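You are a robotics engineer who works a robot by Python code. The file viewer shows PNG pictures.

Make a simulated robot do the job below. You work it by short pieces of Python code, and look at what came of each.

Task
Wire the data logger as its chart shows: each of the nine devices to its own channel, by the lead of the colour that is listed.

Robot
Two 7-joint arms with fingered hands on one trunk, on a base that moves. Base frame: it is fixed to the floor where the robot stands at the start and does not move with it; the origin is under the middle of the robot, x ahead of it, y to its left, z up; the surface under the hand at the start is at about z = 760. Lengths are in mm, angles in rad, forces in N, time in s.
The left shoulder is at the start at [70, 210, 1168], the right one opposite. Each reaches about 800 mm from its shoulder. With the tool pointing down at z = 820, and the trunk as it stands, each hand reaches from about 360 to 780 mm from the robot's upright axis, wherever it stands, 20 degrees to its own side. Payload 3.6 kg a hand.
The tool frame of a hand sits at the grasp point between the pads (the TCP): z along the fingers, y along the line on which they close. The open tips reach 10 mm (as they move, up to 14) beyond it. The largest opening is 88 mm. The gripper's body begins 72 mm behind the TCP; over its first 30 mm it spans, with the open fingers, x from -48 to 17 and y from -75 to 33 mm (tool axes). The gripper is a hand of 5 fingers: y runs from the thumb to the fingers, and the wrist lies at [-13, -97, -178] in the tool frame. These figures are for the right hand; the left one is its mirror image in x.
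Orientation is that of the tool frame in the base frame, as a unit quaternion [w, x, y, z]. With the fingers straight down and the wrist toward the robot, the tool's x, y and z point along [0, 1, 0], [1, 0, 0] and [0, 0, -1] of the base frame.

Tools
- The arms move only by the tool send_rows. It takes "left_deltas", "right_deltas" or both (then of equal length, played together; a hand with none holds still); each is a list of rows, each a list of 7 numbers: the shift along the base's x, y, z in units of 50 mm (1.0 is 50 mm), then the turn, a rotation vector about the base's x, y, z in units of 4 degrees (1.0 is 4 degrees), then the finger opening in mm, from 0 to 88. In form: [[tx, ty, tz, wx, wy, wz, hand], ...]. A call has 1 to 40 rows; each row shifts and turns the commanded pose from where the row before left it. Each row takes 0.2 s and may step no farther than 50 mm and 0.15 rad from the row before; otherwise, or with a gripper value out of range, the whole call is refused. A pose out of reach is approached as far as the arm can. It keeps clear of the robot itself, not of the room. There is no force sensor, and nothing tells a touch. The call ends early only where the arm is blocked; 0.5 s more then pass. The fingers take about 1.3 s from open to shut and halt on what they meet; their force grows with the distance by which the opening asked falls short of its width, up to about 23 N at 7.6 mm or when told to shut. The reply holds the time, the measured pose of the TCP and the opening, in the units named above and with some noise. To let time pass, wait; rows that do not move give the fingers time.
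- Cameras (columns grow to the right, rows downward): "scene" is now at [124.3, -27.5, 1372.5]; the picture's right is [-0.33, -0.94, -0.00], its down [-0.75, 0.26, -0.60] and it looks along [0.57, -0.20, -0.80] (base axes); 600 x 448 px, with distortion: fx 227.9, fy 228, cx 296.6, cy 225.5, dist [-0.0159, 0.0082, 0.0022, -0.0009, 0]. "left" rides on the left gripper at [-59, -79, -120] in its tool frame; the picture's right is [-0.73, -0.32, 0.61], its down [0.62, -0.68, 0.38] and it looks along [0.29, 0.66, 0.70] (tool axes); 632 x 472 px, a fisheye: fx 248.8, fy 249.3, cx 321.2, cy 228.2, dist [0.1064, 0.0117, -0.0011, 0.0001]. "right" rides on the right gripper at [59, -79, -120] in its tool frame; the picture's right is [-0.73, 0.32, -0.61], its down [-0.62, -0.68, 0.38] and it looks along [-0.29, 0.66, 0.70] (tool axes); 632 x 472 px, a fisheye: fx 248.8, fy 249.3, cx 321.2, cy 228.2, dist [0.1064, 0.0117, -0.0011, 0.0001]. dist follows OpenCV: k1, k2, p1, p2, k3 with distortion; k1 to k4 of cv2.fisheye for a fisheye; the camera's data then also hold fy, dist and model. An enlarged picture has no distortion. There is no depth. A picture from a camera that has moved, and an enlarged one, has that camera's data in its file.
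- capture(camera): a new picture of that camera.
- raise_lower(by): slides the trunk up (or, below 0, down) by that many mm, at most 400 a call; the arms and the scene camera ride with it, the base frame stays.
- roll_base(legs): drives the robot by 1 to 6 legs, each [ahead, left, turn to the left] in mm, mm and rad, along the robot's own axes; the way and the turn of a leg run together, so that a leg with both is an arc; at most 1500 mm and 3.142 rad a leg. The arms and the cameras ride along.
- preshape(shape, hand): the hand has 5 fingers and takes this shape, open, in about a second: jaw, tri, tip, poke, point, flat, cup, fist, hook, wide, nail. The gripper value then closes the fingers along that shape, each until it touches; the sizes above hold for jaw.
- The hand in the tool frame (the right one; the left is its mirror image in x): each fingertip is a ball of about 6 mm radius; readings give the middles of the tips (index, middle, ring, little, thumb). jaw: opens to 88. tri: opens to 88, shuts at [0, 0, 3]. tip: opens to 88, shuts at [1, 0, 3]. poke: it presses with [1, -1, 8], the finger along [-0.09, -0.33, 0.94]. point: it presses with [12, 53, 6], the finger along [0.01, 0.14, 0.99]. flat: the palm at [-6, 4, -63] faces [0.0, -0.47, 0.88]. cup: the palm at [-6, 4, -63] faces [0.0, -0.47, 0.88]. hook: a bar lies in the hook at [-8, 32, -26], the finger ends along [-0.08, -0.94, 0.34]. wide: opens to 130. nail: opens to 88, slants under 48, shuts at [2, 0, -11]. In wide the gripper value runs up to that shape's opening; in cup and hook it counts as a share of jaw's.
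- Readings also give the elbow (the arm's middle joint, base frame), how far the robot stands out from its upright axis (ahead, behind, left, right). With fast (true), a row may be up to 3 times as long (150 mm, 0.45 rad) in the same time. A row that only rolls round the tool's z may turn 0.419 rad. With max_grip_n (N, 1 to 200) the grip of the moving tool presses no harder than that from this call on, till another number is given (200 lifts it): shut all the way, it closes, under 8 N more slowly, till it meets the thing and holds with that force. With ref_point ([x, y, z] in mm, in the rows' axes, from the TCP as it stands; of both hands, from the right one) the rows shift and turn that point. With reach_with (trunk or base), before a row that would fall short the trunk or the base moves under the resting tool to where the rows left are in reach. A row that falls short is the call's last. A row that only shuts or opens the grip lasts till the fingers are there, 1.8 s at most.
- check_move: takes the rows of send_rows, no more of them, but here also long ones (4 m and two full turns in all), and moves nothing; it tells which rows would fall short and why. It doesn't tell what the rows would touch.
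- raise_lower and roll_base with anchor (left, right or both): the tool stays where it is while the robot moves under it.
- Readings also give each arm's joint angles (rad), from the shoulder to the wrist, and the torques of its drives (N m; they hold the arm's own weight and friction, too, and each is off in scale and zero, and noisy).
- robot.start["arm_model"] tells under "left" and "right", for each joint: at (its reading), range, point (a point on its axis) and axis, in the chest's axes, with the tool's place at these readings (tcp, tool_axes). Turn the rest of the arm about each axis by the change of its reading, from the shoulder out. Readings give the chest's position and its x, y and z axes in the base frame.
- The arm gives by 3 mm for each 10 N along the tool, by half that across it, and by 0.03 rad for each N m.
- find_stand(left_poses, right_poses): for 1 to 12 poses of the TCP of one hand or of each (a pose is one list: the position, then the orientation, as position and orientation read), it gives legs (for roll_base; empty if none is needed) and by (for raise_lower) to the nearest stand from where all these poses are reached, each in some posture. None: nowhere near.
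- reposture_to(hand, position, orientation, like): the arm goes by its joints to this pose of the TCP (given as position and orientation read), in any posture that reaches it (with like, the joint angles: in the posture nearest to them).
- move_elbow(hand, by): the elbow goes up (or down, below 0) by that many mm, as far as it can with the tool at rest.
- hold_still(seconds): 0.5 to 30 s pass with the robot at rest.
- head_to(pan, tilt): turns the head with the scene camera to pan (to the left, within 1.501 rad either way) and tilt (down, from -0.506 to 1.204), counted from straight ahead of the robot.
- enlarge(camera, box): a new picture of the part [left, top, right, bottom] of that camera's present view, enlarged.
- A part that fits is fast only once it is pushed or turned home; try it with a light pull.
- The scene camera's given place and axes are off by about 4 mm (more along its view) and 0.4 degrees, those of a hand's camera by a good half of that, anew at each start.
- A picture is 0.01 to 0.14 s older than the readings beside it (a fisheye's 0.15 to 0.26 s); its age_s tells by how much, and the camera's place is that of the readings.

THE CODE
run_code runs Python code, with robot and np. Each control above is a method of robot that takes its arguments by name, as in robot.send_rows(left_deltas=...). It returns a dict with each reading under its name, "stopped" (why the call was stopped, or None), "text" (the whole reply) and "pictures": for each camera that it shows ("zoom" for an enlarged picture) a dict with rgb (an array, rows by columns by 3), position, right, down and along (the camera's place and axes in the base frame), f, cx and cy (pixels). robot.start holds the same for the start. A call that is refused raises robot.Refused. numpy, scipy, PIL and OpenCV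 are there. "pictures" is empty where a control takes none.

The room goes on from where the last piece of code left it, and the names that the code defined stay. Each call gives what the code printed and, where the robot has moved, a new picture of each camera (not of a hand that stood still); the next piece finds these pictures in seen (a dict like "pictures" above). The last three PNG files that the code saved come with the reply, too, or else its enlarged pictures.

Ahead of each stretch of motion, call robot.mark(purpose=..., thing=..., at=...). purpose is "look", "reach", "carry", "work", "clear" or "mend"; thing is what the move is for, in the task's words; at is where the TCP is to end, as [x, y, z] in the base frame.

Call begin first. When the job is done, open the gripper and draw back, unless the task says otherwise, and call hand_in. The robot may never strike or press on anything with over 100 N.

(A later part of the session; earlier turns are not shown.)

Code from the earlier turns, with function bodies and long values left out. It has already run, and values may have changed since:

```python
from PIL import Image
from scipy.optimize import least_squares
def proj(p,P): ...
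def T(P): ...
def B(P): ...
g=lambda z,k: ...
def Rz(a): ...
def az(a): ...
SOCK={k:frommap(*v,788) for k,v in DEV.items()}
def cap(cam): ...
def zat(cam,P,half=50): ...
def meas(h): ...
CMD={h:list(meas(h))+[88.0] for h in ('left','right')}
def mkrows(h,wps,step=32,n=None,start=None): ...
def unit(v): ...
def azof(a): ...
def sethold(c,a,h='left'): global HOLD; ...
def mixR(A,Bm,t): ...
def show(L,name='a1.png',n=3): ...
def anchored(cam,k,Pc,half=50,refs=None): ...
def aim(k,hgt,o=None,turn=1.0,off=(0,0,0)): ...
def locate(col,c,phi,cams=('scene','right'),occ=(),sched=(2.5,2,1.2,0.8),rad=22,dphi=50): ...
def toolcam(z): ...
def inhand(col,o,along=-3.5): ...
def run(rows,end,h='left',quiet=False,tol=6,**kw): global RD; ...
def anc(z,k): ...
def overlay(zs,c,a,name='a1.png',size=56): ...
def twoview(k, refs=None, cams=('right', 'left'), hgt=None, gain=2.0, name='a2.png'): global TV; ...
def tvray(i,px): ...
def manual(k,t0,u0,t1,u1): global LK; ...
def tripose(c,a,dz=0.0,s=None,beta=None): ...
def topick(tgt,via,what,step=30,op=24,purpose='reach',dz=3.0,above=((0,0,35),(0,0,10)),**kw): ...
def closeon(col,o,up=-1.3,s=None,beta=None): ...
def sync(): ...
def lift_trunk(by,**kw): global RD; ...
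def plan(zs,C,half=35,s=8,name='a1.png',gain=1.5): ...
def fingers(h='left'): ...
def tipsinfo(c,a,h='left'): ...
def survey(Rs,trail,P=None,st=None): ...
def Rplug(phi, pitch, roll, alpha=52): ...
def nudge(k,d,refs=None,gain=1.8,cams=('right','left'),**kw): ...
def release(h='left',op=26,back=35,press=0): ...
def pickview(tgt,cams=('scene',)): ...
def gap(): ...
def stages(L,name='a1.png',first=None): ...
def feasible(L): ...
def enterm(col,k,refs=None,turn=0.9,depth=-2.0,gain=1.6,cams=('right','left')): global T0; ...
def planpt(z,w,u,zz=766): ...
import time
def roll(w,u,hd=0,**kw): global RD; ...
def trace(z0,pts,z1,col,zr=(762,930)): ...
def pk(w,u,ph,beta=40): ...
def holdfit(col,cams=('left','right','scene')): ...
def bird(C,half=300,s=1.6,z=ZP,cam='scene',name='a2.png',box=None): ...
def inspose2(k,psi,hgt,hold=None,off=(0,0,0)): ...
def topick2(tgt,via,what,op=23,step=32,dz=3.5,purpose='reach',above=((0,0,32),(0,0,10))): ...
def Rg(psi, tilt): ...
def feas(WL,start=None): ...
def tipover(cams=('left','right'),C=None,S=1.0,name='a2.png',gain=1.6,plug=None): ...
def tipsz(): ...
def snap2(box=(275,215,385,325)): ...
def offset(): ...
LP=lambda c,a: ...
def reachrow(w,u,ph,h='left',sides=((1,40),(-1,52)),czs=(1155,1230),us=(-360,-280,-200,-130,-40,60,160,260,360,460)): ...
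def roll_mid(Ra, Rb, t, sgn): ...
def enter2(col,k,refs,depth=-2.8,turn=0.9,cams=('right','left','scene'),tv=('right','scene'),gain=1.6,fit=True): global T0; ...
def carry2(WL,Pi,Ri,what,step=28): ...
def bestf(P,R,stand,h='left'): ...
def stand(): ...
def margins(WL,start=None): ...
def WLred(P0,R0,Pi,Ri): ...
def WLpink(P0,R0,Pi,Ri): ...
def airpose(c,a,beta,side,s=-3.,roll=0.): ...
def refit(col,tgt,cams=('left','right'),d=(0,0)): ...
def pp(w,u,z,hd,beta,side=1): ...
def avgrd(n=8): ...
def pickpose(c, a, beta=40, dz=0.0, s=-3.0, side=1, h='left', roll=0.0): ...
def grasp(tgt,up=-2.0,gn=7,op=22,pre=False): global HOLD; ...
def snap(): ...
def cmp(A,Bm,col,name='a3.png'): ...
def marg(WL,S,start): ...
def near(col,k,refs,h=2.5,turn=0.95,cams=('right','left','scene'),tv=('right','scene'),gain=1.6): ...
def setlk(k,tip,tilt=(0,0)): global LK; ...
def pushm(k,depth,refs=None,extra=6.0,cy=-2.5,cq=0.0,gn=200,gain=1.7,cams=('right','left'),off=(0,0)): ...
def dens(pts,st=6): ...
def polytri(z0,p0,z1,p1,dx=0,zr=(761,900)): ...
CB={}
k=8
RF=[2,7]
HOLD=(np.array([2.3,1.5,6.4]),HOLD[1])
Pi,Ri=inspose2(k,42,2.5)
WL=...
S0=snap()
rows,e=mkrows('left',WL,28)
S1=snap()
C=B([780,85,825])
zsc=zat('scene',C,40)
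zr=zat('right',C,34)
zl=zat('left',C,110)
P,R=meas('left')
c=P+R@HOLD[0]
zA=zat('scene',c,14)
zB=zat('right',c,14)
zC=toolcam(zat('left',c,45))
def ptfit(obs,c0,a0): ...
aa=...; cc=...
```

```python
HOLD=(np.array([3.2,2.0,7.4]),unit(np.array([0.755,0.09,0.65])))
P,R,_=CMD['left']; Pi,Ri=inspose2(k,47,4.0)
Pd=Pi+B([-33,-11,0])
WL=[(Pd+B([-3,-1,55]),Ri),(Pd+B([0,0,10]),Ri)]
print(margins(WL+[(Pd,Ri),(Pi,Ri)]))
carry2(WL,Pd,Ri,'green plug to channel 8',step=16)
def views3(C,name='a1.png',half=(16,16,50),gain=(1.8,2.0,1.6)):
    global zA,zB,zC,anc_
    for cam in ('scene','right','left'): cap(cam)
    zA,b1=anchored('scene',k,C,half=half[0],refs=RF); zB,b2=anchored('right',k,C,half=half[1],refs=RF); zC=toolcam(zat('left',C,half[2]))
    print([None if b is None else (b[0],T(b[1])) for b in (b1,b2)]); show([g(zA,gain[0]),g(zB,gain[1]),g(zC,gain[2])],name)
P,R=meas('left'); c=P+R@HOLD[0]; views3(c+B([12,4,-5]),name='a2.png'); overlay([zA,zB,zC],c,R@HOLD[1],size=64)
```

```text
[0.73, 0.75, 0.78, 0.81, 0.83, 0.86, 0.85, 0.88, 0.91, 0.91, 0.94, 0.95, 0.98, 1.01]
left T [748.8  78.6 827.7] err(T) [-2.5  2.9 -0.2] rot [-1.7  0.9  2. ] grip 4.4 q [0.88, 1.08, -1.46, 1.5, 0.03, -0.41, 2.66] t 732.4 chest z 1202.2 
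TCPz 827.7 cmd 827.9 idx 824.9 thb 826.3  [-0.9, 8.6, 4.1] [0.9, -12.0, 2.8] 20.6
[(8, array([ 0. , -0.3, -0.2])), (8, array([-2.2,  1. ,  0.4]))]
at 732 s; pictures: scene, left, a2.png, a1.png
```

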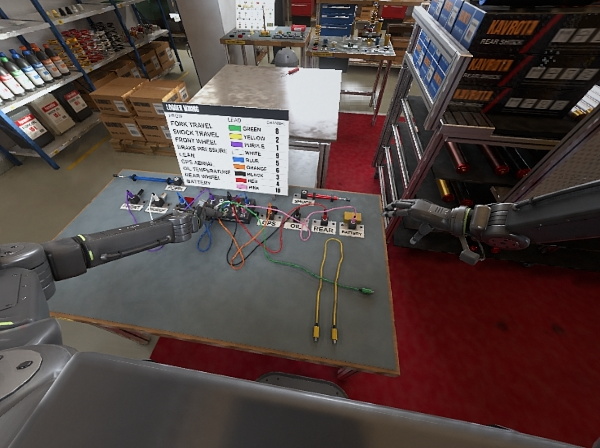

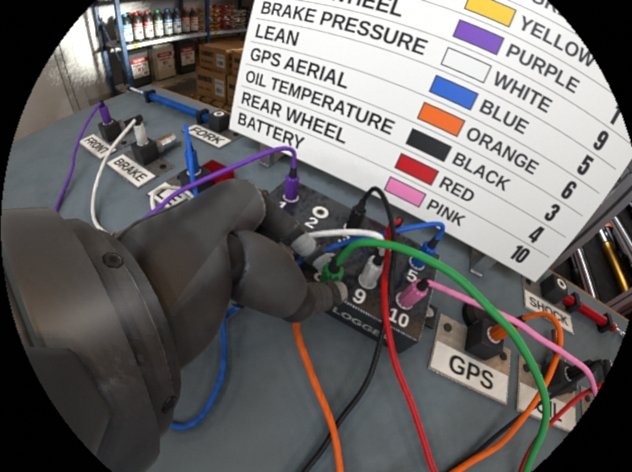

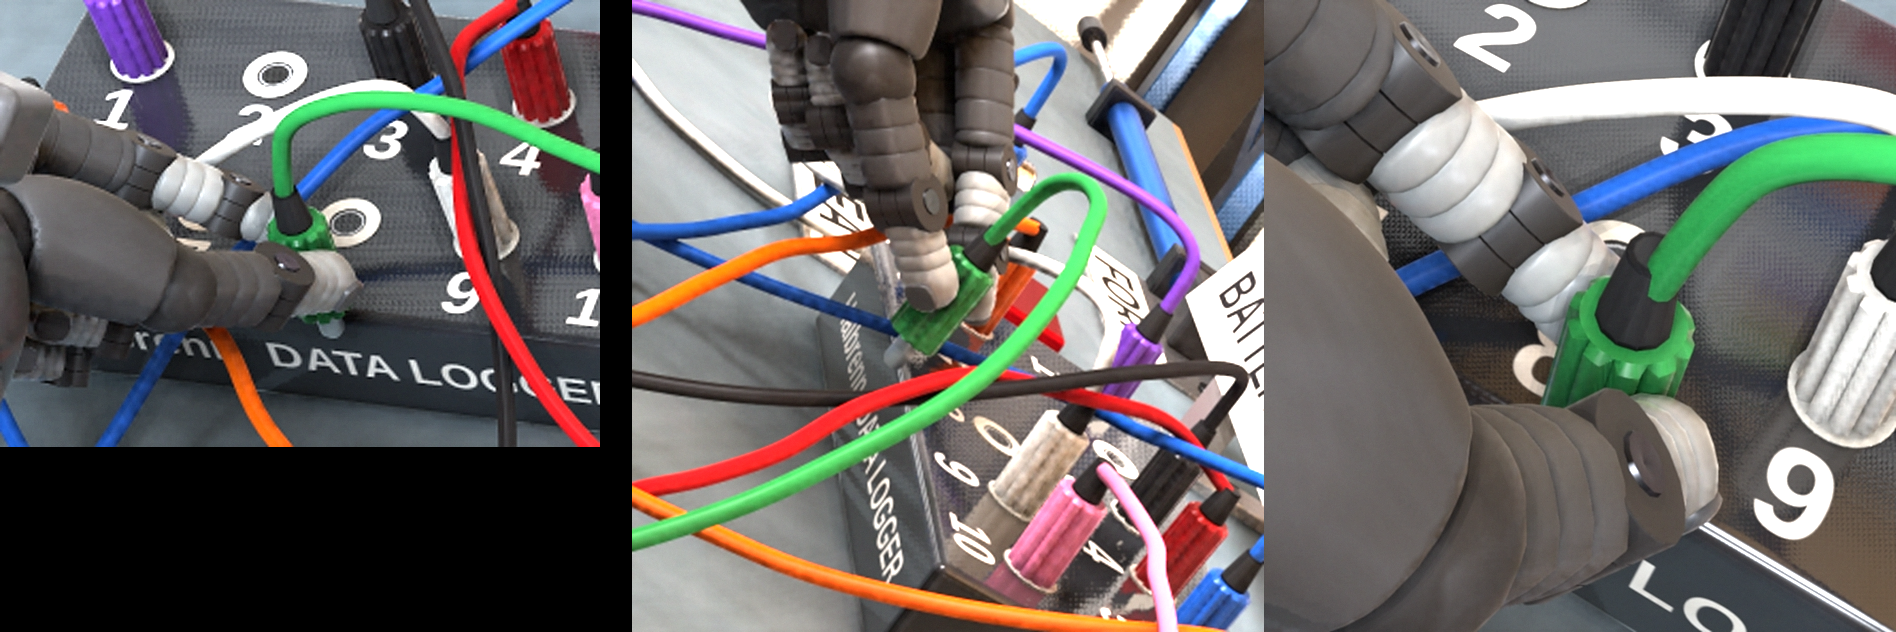

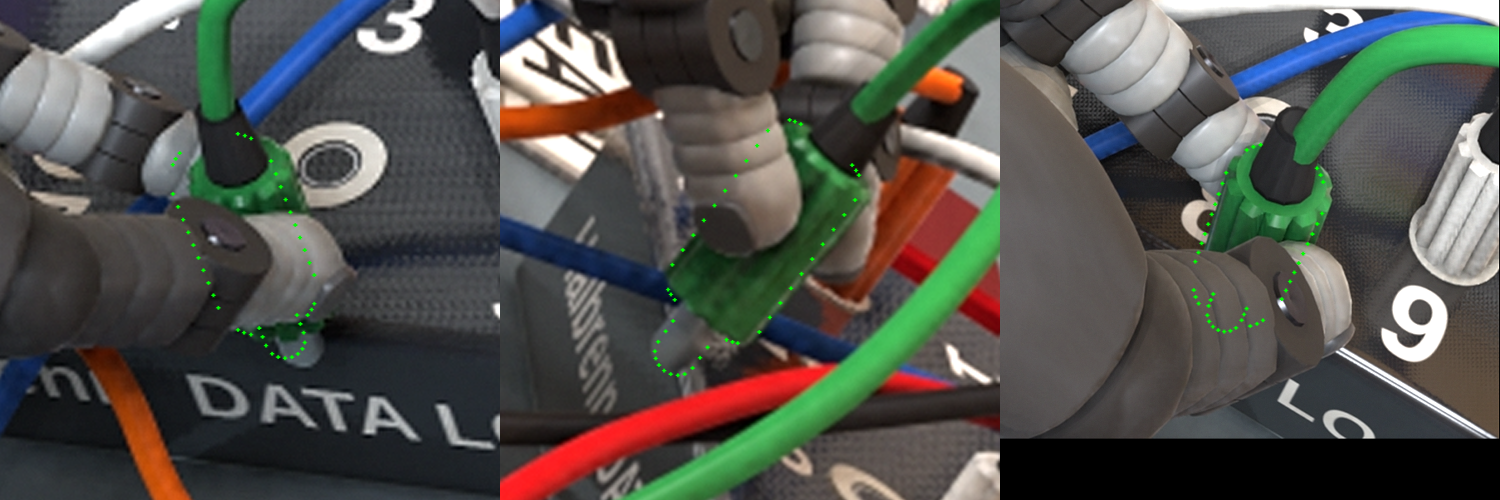

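```python
cc,aa=ptfit([(zA,-23,(283,199),1),(zA,-13,(297,235),1),(zA,20.5,(333,327),1.5),(zB,-23,(361,241),.8),(zB,-13,(341,265),.6),(zB,20.5,(266,353),1.5)],c,R@HOLD[1])
sethold(cc,aa); offset(); LK=dict(c=cc,a=aa,tip=cc+23*aa); print(T(LK['tip']-SOCK[k]),T(aa)*100)
Pn,Rn=aim(k,3.2,turn=0.9)
robot.mark(purpose='work',thing='green plug into channel 8',at=[float(x) for x in Pn-[0,0,13]])
rows,e=mkrows('left',[(Pn+B([-12,-5,0]),Rn),(Pn,Rn)],6); run(rows,e); print(tipsz(),gap()); time.sleep(0.4)
P,R=meas('left'); c=P+R@HOLD[0]; views3(c+B([0,0,-5]),name='a1.png',half=(14,14,50)); twoview(k,RF,cams=('right','scene'))
```

```text
[ 1.2 -0.7  0.3 -1.9 -0.9 -0.7 -0.6 -2.4 -0.8 -0.8 -1.7  2.1]
hold c [ 1.4 -2.2  7.7] a [77.2 11.8 62.5] alpha -51.0
offset out 2.5  along -3.7  y -0.3 gap 20.6
[-37.2 -11.1   5.3] [ -0.4   3.9 -99.9]
left T [786.3  89.4 824.4] err(T) [-2.   1.6 -1.2] rot [1.5 6.7 2.1] grip 3.8 q [0.96, 0.99, -1.51, 1.29, 0.16, -0.28, 2.58] t 734.5 chest z 1202.2 
TCPz 824.4 cmd 825.6 idx 822.3 thb 825.0  [-1.0, 7.6, 3.1] [-0.9, -13.1, 2.6] 20.7
[(8, array([ 0. , -0.3, -0.1])), (2, array([-2.2,  1.1,  0.3]))]
right (2, array([-2.1,  1.1,  0.4])) scene (8, array([-0. , -0.3, -0.2]))
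at 735 s; pictures: scene, left, a1.png, a2.png
```

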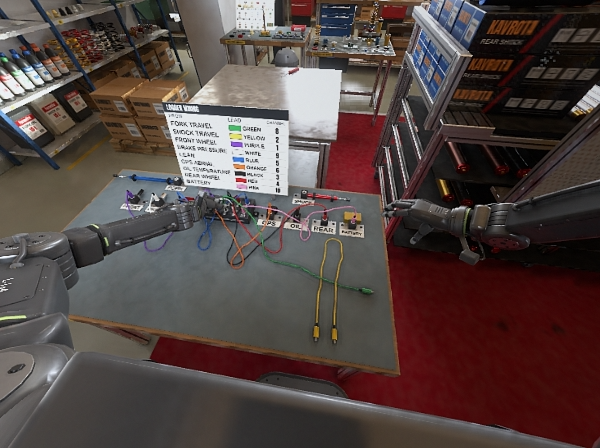

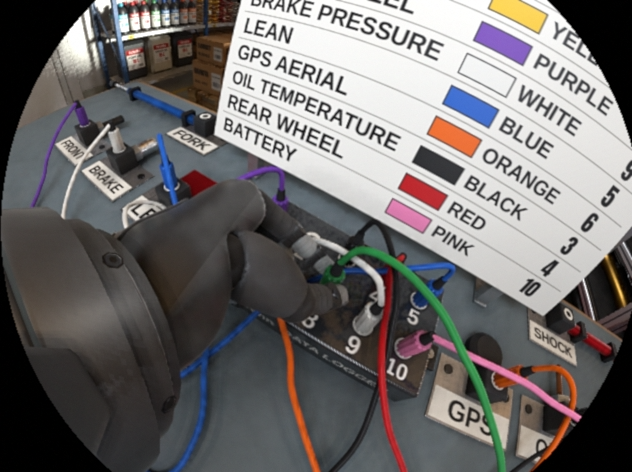

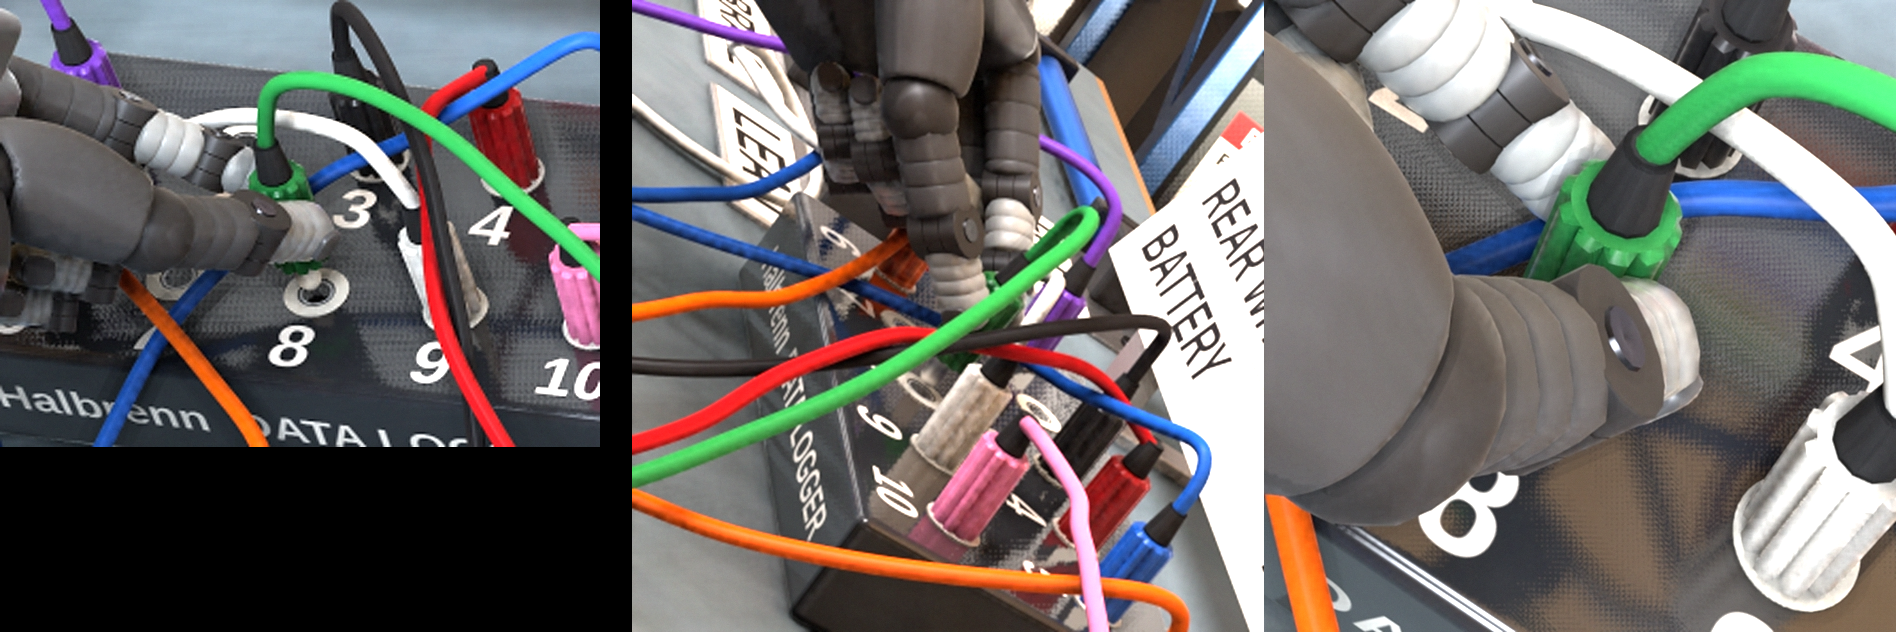

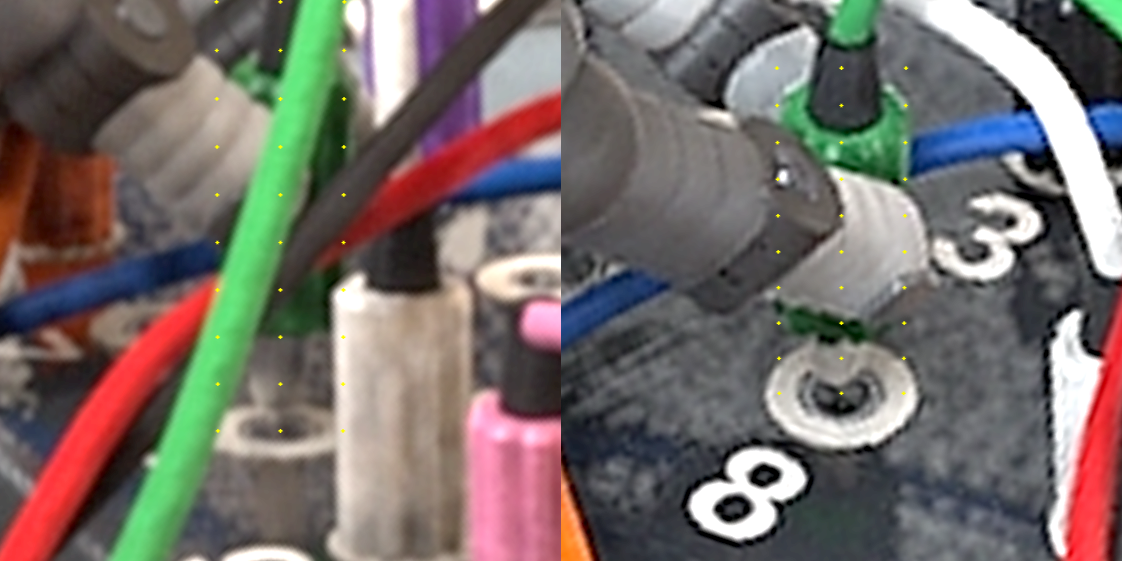

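```python
manual(k,(277,385),(293,80),(277,362),(284,112)); offset()
enter2('green',k,RF,depth=-4.8,turn=0.9,fit=False); print(gap())
```

```text
hold c [ 1.7 -0.7  6.9] a [79.1  6.8 60.8] alpha -52.5
tip-sock [-0.5  0.   2.3] tilt% [-5.9 -1.4] [0.1, 0.1]
offset out 1.5  along -4.7  y 2.2 gap 20.7
left T [785.6  90.1 819.1] err(T) [-1.8  2.6  0.7] rot [-4.2  6.8  2.7] grip 3.0 q [0.82, 0.97, -1.35, 1.27, -0.01, -0.27, 2.64] t 737.9 chest z 1202.2 
[-4.9  0.2 -0.9] TCPz 819.1 cmd 818.4 idx 817.4 thb 818.9  [-1.0, 7.6, 3.1] [-0.9, -11.5, 2.9]
right (2, array([-2. ,  1.1,  0.6])) scene None 
19.1
at 738 s; pictures: scene, left, a2.png
```

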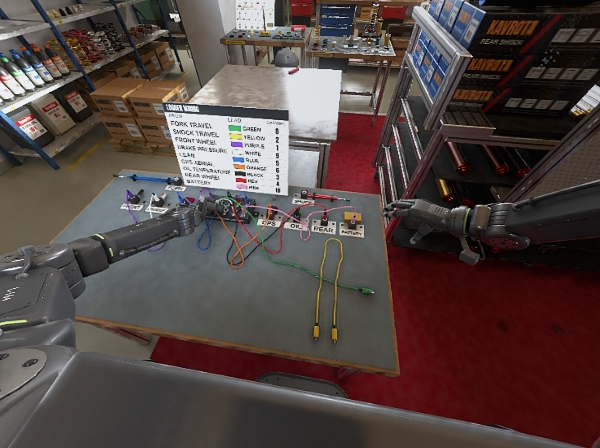

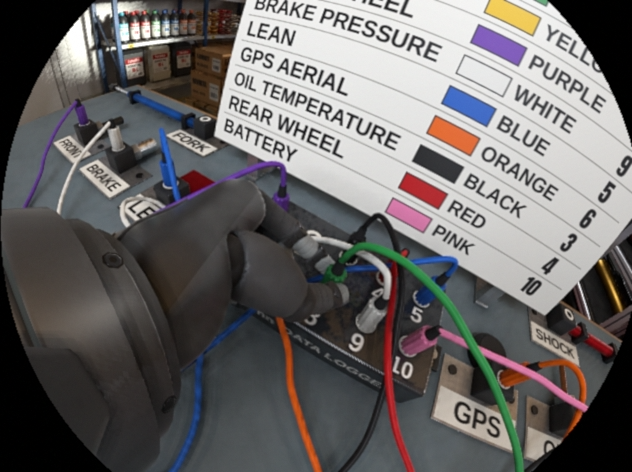

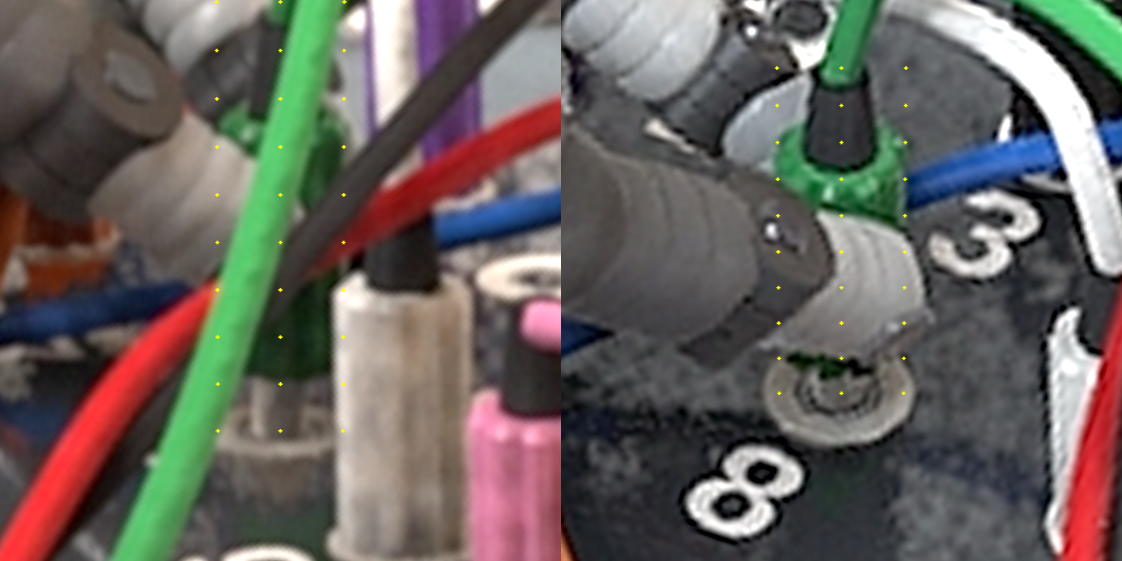

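```python
pushm(k,2.5,refs=RF,extra=7.5,cy=-1.0,gn=15,cams=('right','scene'),off=(-0.3,0.0))
```

```text
left T [785.2  89.1 809.4] err(T) [-1.2  2.4  5.6] rot [-1.1  1.1  5.9] grip 2.4 q [0.74, 0.93, -1.24, 1.23, 0.0, -0.25, 2.56] t 739.6 chest z 1203.6 
F [ -8.7  -2.1 -12. ] [-2.0, 6.7, 4.0] [-0.9, -11.5, 2.9]
right None scene None
at 740 s; pictures: scene, left, a2.png
```

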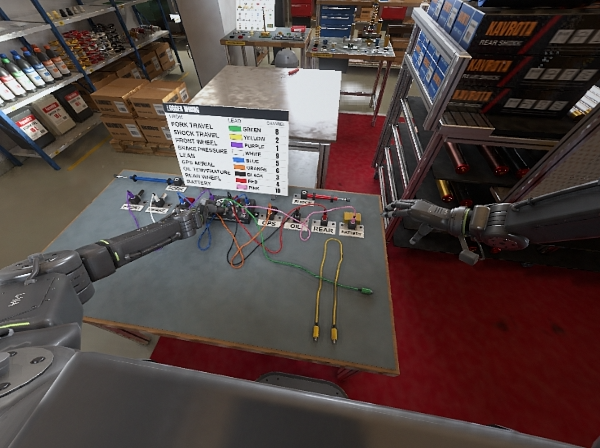

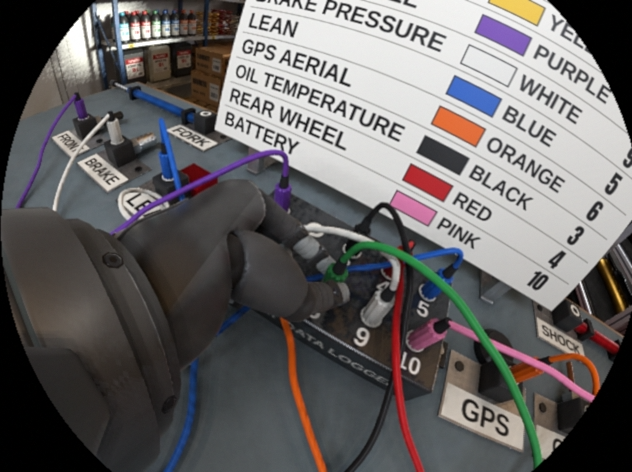

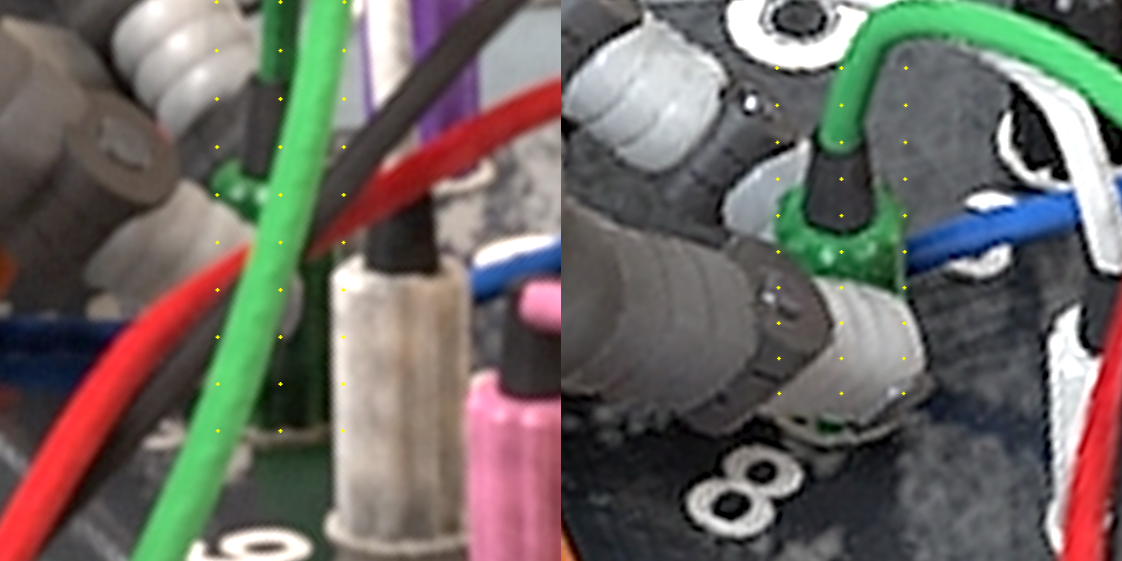

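```python
tgt=locate('yellow',B([432,-332,0]),181-13.9,cams=('scene','right'))
HA2=(np.array([-2.3,1,6.5]),np.array([-np.cos(np.radians(36)),0,np.sin(np.radians(36))]))
for S in ((183,-195,0),(183,-195,-10),(150,-300,0),(150,-350,0),(150,-400,0),(150,-300,-12)):
  for ch in (1200,1160,1120):
    S_=S+(ch,); f=lambda P,R:round(bestf(P,R,S_)[0],2)
    print(S_,'yA',f(*pickpose(tgt['c'],tgt['a'],beta=36,side=1)),'shA',[f(*inspose2('SHOCK',p,0,hold=HA2)) for p in (-40,-50,-60,-70,-82)])
bird((620,-250),half=260,s=2.1,name='a2.png')
```

```text
yellow [ 431.5 -330.5  765.7] phi(table) 180.1 32 1.0
(183, -195, 0, 1200) yA 0.56 shA [-9, -9, -9, -0.01, -9]
(183, -195, 0, 1160) yA 0.59 shA [-9, 0.09, 0.31, 0.38, 0.33]
(183, -195, 0, 1120) yA 0.6 shA [-0.01, 0.34, 0.46, 0.53, 0.51]
(183, -195, -10, 1200) yA 0.74 shA [0.18, 0.43, 0.54, 0.58, 0.55]
(183, -195, -10, 1160) yA 0.76 shA [0.45, 0.62, 0.71, 0.74, 0.71]
(183, -195, -10, 1120) yA 0.69 shA [0.48, 0.59, 0.73, 0.85, 0.83]
(150, -300, 0, 1200) yA 0.64 shA [-9, -9, -9, -9, -9]
(150, -300, 0, 1160) yA 0.64 shA [-9, 0.09, 0.22, 0.19, -9]
(150, -300, 0, 1120) yA 0.66 shA [0.17, 0.37, 0.44, 0.42, 0.27]
(150, -350, 0, 1200) yA 0.63 shA [-9, -9, -9, -9, -9]
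(150, -350, 0, 1160) yA 0.63 shA [0.04, 0.27, 0.31, 0.24, -9]
(150, -350, 0, 1120) yA 0.63 shA [0.35, 0.47, 0.5, 0.45, 0.26]
(150, -400, 0, 1200) yA 0.6 shA [-9, -9, -9, -9, -9]
(150, -400, 0, 1160) yA 0.59 shA [0.21, 0.32, 0.32, 0.2, -9]
(150, -400, 0, 1120) yA 0.57 shA [0.43, 0.5, 0.5, 0.43, 0.17]
(150, -300, -12, 1200) yA 0.73 shA [0.38, 0.5, 0.55, 0.53, 0.4]
(150, -300, -12, 1160) yA 0.65 shA [0.57, 0.67, 0.71, 0.69, 0.6]
(150, -300, -12, 1120) yA 0.55 shA [0.6, 0.74, 0.83, 0.81, 0.73]
at 740 s; pictures: a1.png, a2.png
```

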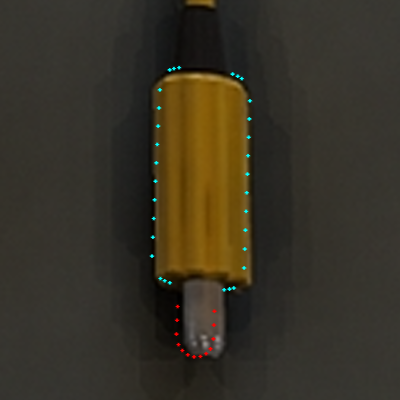

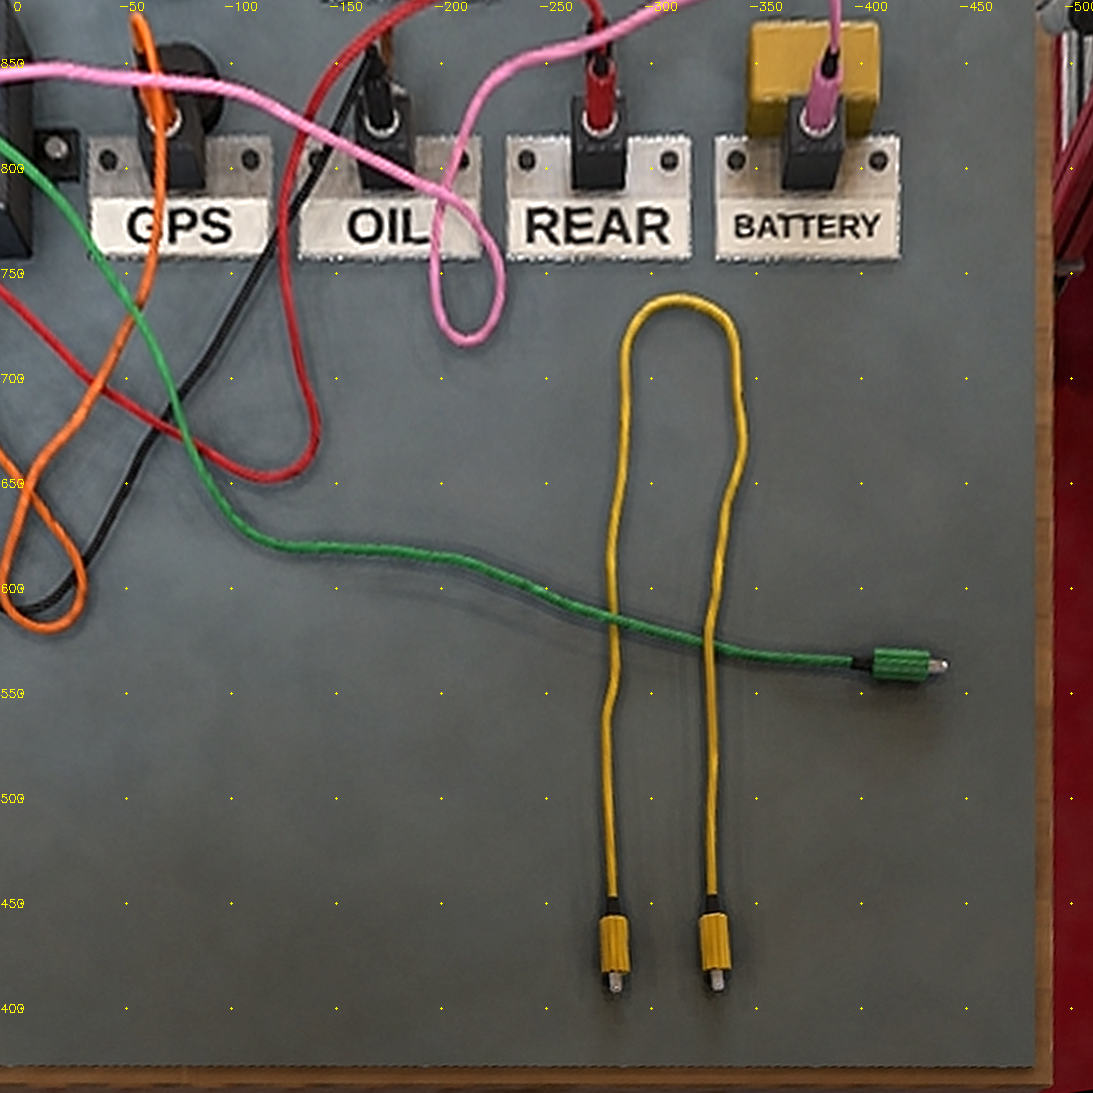

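```python
g2=(B([565,-418,0]),az(-91-13.9))
for S in ((146,-265,-14),(148,-280,-14),(148,-280,-18)):
    S_=S+(1203,); f=lambda P,R:round(bestf(P,R,S_)[0],2)
    print(S_,'yA',f(*pickpose(tgt['c'],tgt['a'],beta=36,side=1)),'shA',[f(*inspose2('SHOCK',p,h,hold=HA2)) for p,h in ((-45,0),(-55,0),(-50,90))],'g2',[f(*pickpose(*g2,beta=b,side=-1)) for b in (42,50)])
PK=dict(beta=35,side=1,s=-3.5,roll=-3.)
Pp,Rp=pickpose(tgt['c'],tgt['a'],**PK)
def fromstand(P,R,S1):
    # the pose to hold now, so that after a roll to stand S1 the hand is at (P,R)
    S0=stand(); D=Rz(S0[2]-S1[2]); o0=B([S0[0],S0[1],0]); o1=B([S1[0],S1[1],0]); return o0+D@(P-o1),D@R
SN=(148,-280,-15)
Pe,Re=fromstand(B([530,-290,865]),Rz(8)@mixR(Rp,Rg(-85,0),0.4),SN); print(T(Pe))
P,R=meas('left'); Pb=P-42*R[:,2]
WL=[(Pb,R,21.),(B([715,85,900]),mixR(R,Re,0.12),22.),(B([630,-70,905]),mixR(R,Re,0.6),22.),(Pe,Re,22.)]
print(feas(WL),margins(WL))
```

```text
(146, -265, -14, 1203) yA 0.76 shA [0.38, 0.49, 0.7] g2 [0.43, 0.43]
(148, -280, -14, 1203) yA 0.76 shA [0.44, 0.53, 0.71] g2 [0.44, 0.44]
(148, -280, -18, 1203) yA 0.74 shA [0.58, 0.66, 0.67] g2 [0.48, 0.48]
[ 517.7 -177.3  865. ]
(True, 'every row is in reach') [0.9, 1.08, 0.91, 0.81, 0.77, 0.74, 0.71, 0.69, 0.67, 0.64, 0.61, 0.58, 0.55, 0.52]
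at 740 s; pictures: scene
```

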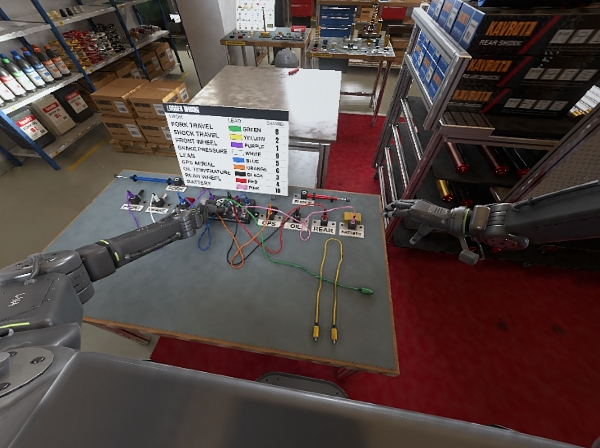

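```python
release(op=20,back=42,press=2)
robot.mark(purpose='reach',thing='yellow plug',at=[float(x) for x in Pp])
rows,e=mkrows('left',WL,34); run(rows,e)
cap('scene'); cap('right'); C=B([800,85,815]); show([g(zat('scene',C,36),1.4),g(zat('right',C,30),1.5)],'a3.png')
roll(*SN); CMD['left'][2]=22.; time.sleep(0.3)
tgt=locate('yellow',tgt['c'],azof(tgt['a']),cams=('scene','left'),rad=10,dphi=15)
```

```text
F [ -8.6  -2.5 -15.2]
left T [ 515.3 -176.2  864.4] err(T) [-2.3  1.1 -0.6] rot [-1.   2.2  4.4] grip 21.4 q [1.85, 0.65, -2.56, 2.02, -0.52, 0.17, 2.31] t 746.8 chest z 1204.5 
stopped None base [ 148.9 -282.1    0. ] hd -14.6 chest z 1204.3
left T [ 529.6 -288.2  864.7] err(T) [0. 0. 0.] rot [0. 0. 0.] grip 21.4 q [1.85, 0.65, -2.56, 2.02, -0.52, 0.18, 2.31] t 748.2 chest z 1204.3 
yellow [ 430.3 -329.6  767.2] phi(table) 183.4 62 1.0
at 748 s; pictures: scene, right, left, a3.png, a1.png
```

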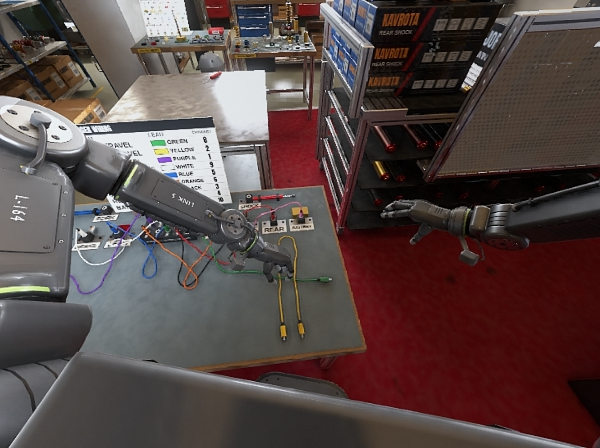

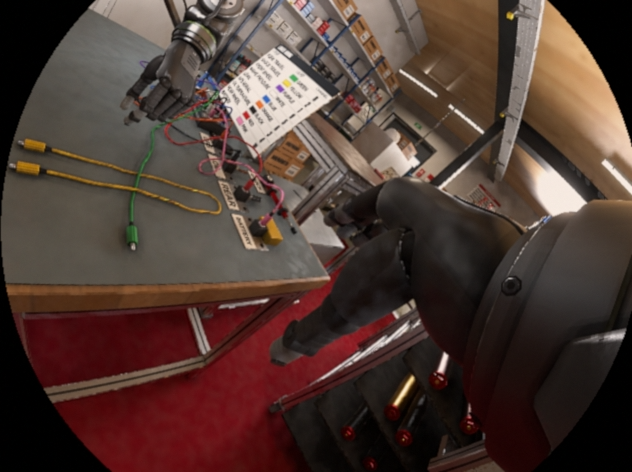

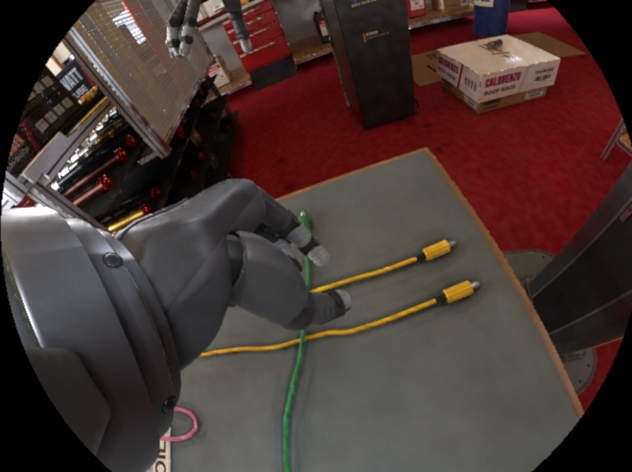

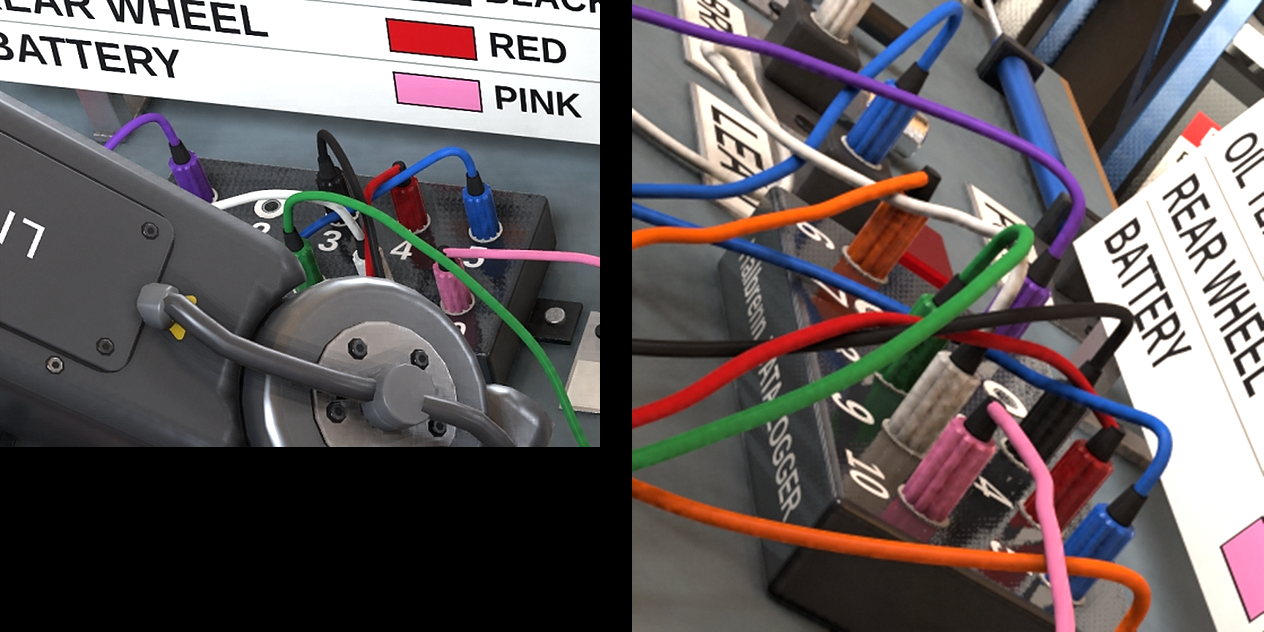

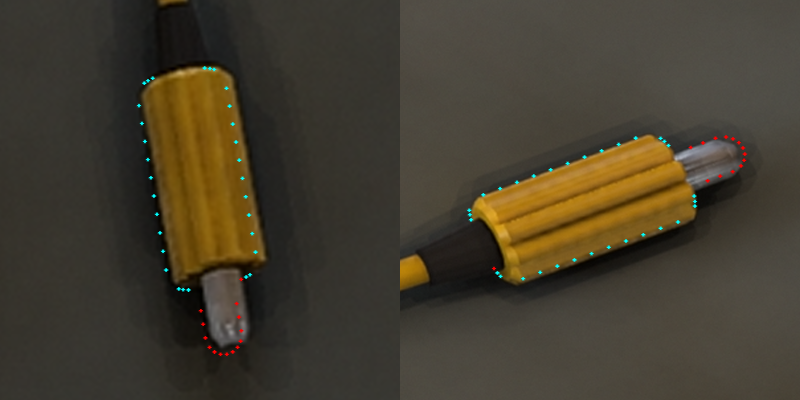

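```python
bird((620,-230),half=330,s=1.5)
p=cap('scene'); Image.fromarray(p['rgb']).resize((1200,896),Image.BICUBIC).save('a1.png')
```

```text
at 748 s; pictures: a2.png, a1.png
```

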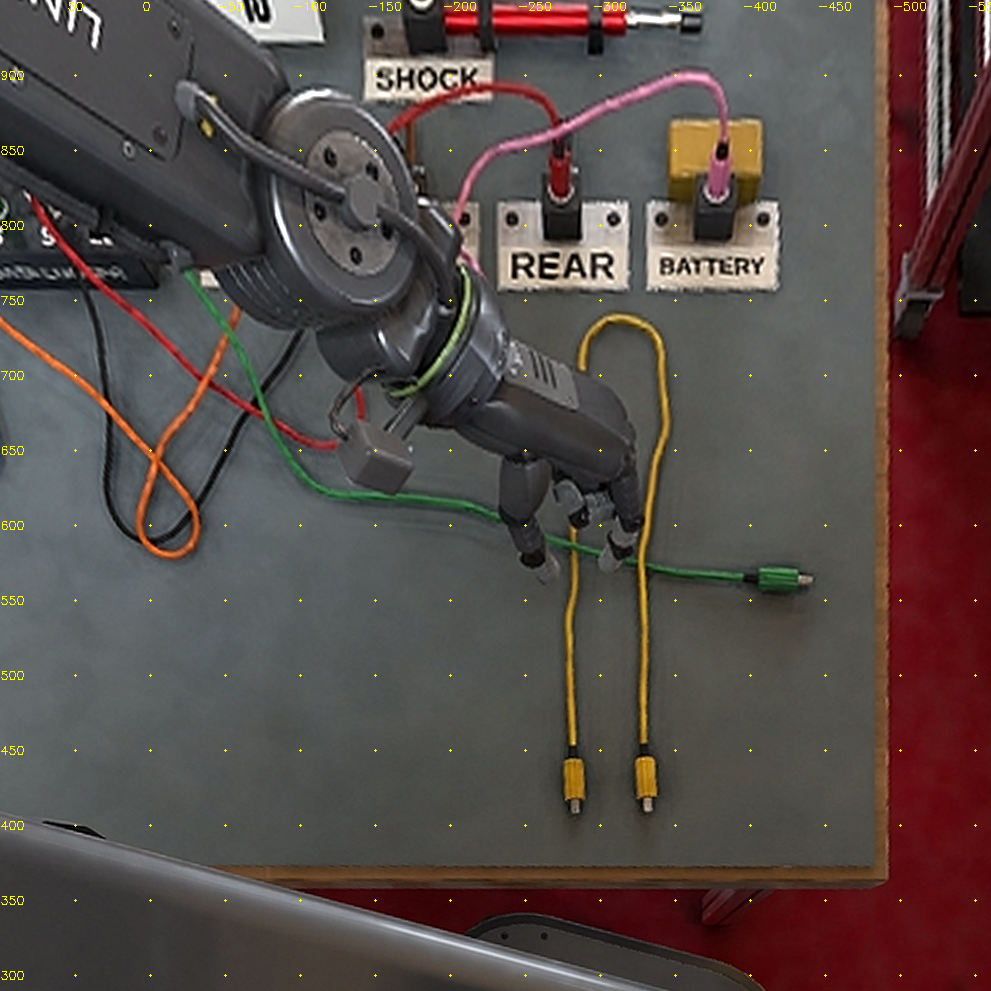

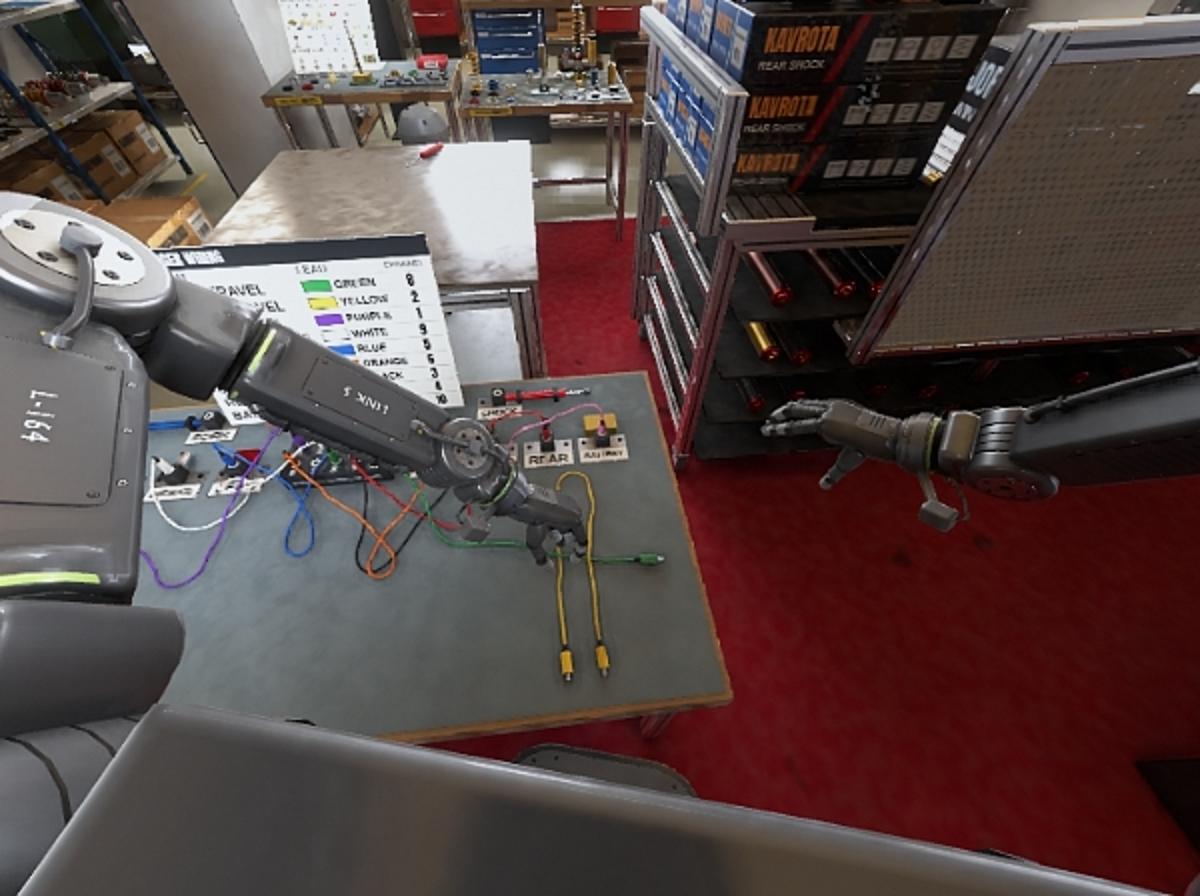

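```python
Pp,Rp=pickpose(tgt['c'],tgt['a'],dz=3.5,**PK)
WL=[(Pp+B([18,4,55]),Rp,22),(Pp+B([0,0,28]),Rp,22),(Pp+B([0,0,10]),Rp,22),(Pp,Rp,22)]
print(T(Pp),margins(WL),feas(WL))
assert feas(WL)[0]
topick2(tgt,[(Pp+B([22,8,58]),Rp,22)],'yellow plug',op=22,above=((0,0,28),(0,0,10)))
time.sleep(0.4)
t2=refit('yellow',tgt,cams=('left','right','scene'))
tipover(cams=('left','right'),plug=(t2['c'],t2['a']))
```

```text
[ 435.4 -329.   771.5] [0.52, 0.52, 0.52, 0.53, 0.54, 0.55, 0.57, 0.6, 0.62, 0.61, 0.62, 0.65, 0.69, 0.72] (True, 'every row is in reach')
left T [ 435.1 -329.   771.4] err(T) [-0.3 -0.1 -0.1] rot [-0.3 -4.5  3.1] grip 21.4 q [1.4, 0.5, -2.38, 1.81, -0.46, 0.25, 2.19] t 751.2 chest z 1204.3 
[ 430.6 -329.9  767.5] phi 182.0 73 0.99
index along -2.7 across 15.8 up -0.7; thumb along -3.2 across -17.3 up 3.2
at 751 s; pictures: scene, left, a1.png, a2.png
```

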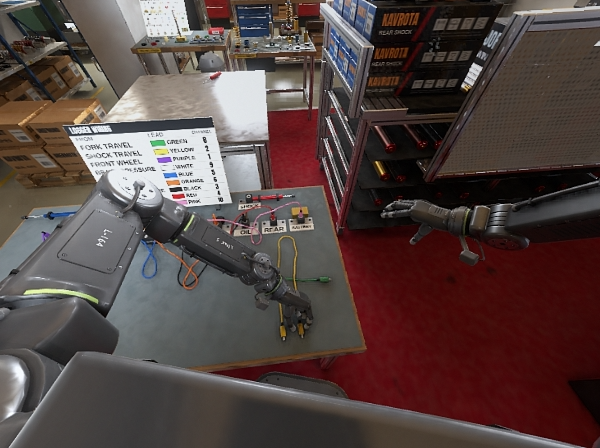

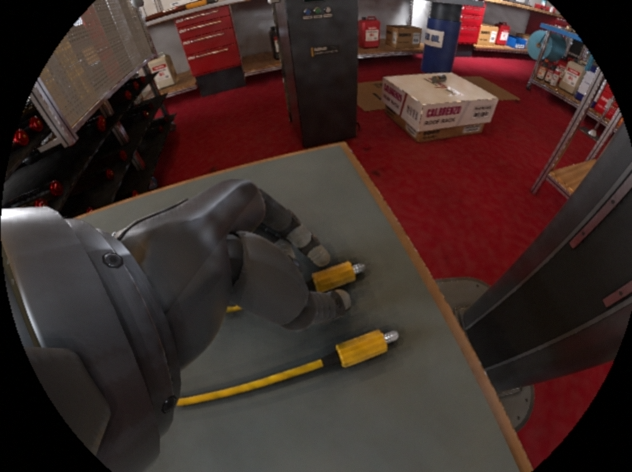

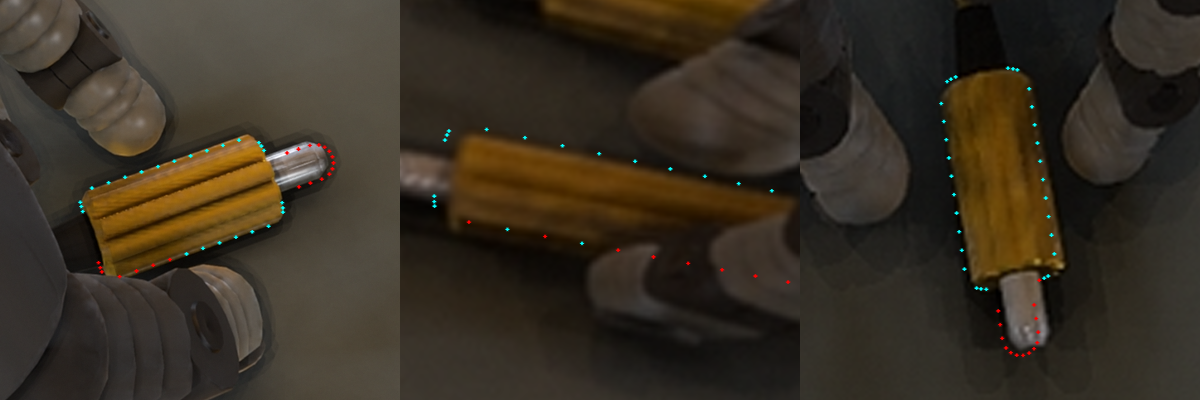

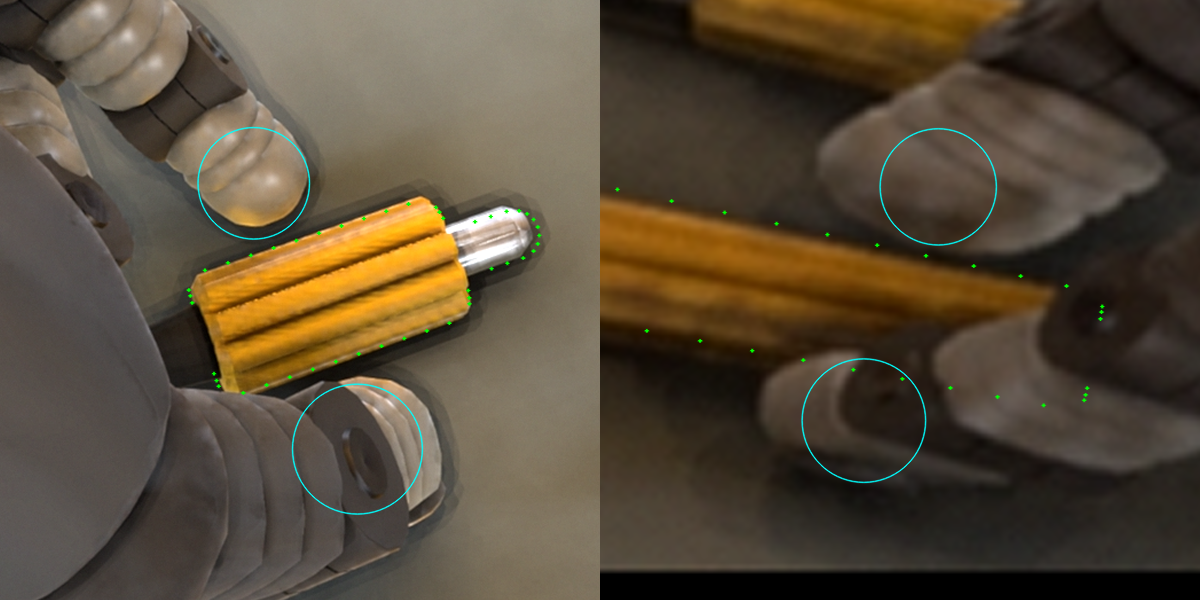

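```python
tgt=t2
grasp(tgt,up=-2.5,gn=7)
time.sleep(0.3)
o=holdfit('yellow',cams=('left','right','scene'))
print(HOLD)
tipover(cams=('left','right'),plug=(o['c'],o['a']))
```

```text
down TCPz 769.9 cmd 765.5 idx 766.6 thb 769.1  [0.1, 15.5, 3.1] [0.2, -16.6, 1.8] [ -0.3   1.6 -11.6]
firm TCPz 770.7 cmd 765.5 idx 768.2 thb 769.6  [-0.7, 12.7, 2.8] [-0.2, -8.2, 1.9] [ -0.7   3.8 -12.8] 20.9
hold c [-3.1  1.8  7. ] a [-80.3  -1.2  59.6] alpha 53.4
58 0.93
(array([-3.1,  1.8,  7. ]), array([-0.8, -0. ,  0.6]))
at 755 s; pictures: scene, left, a1.png, a2.png
```

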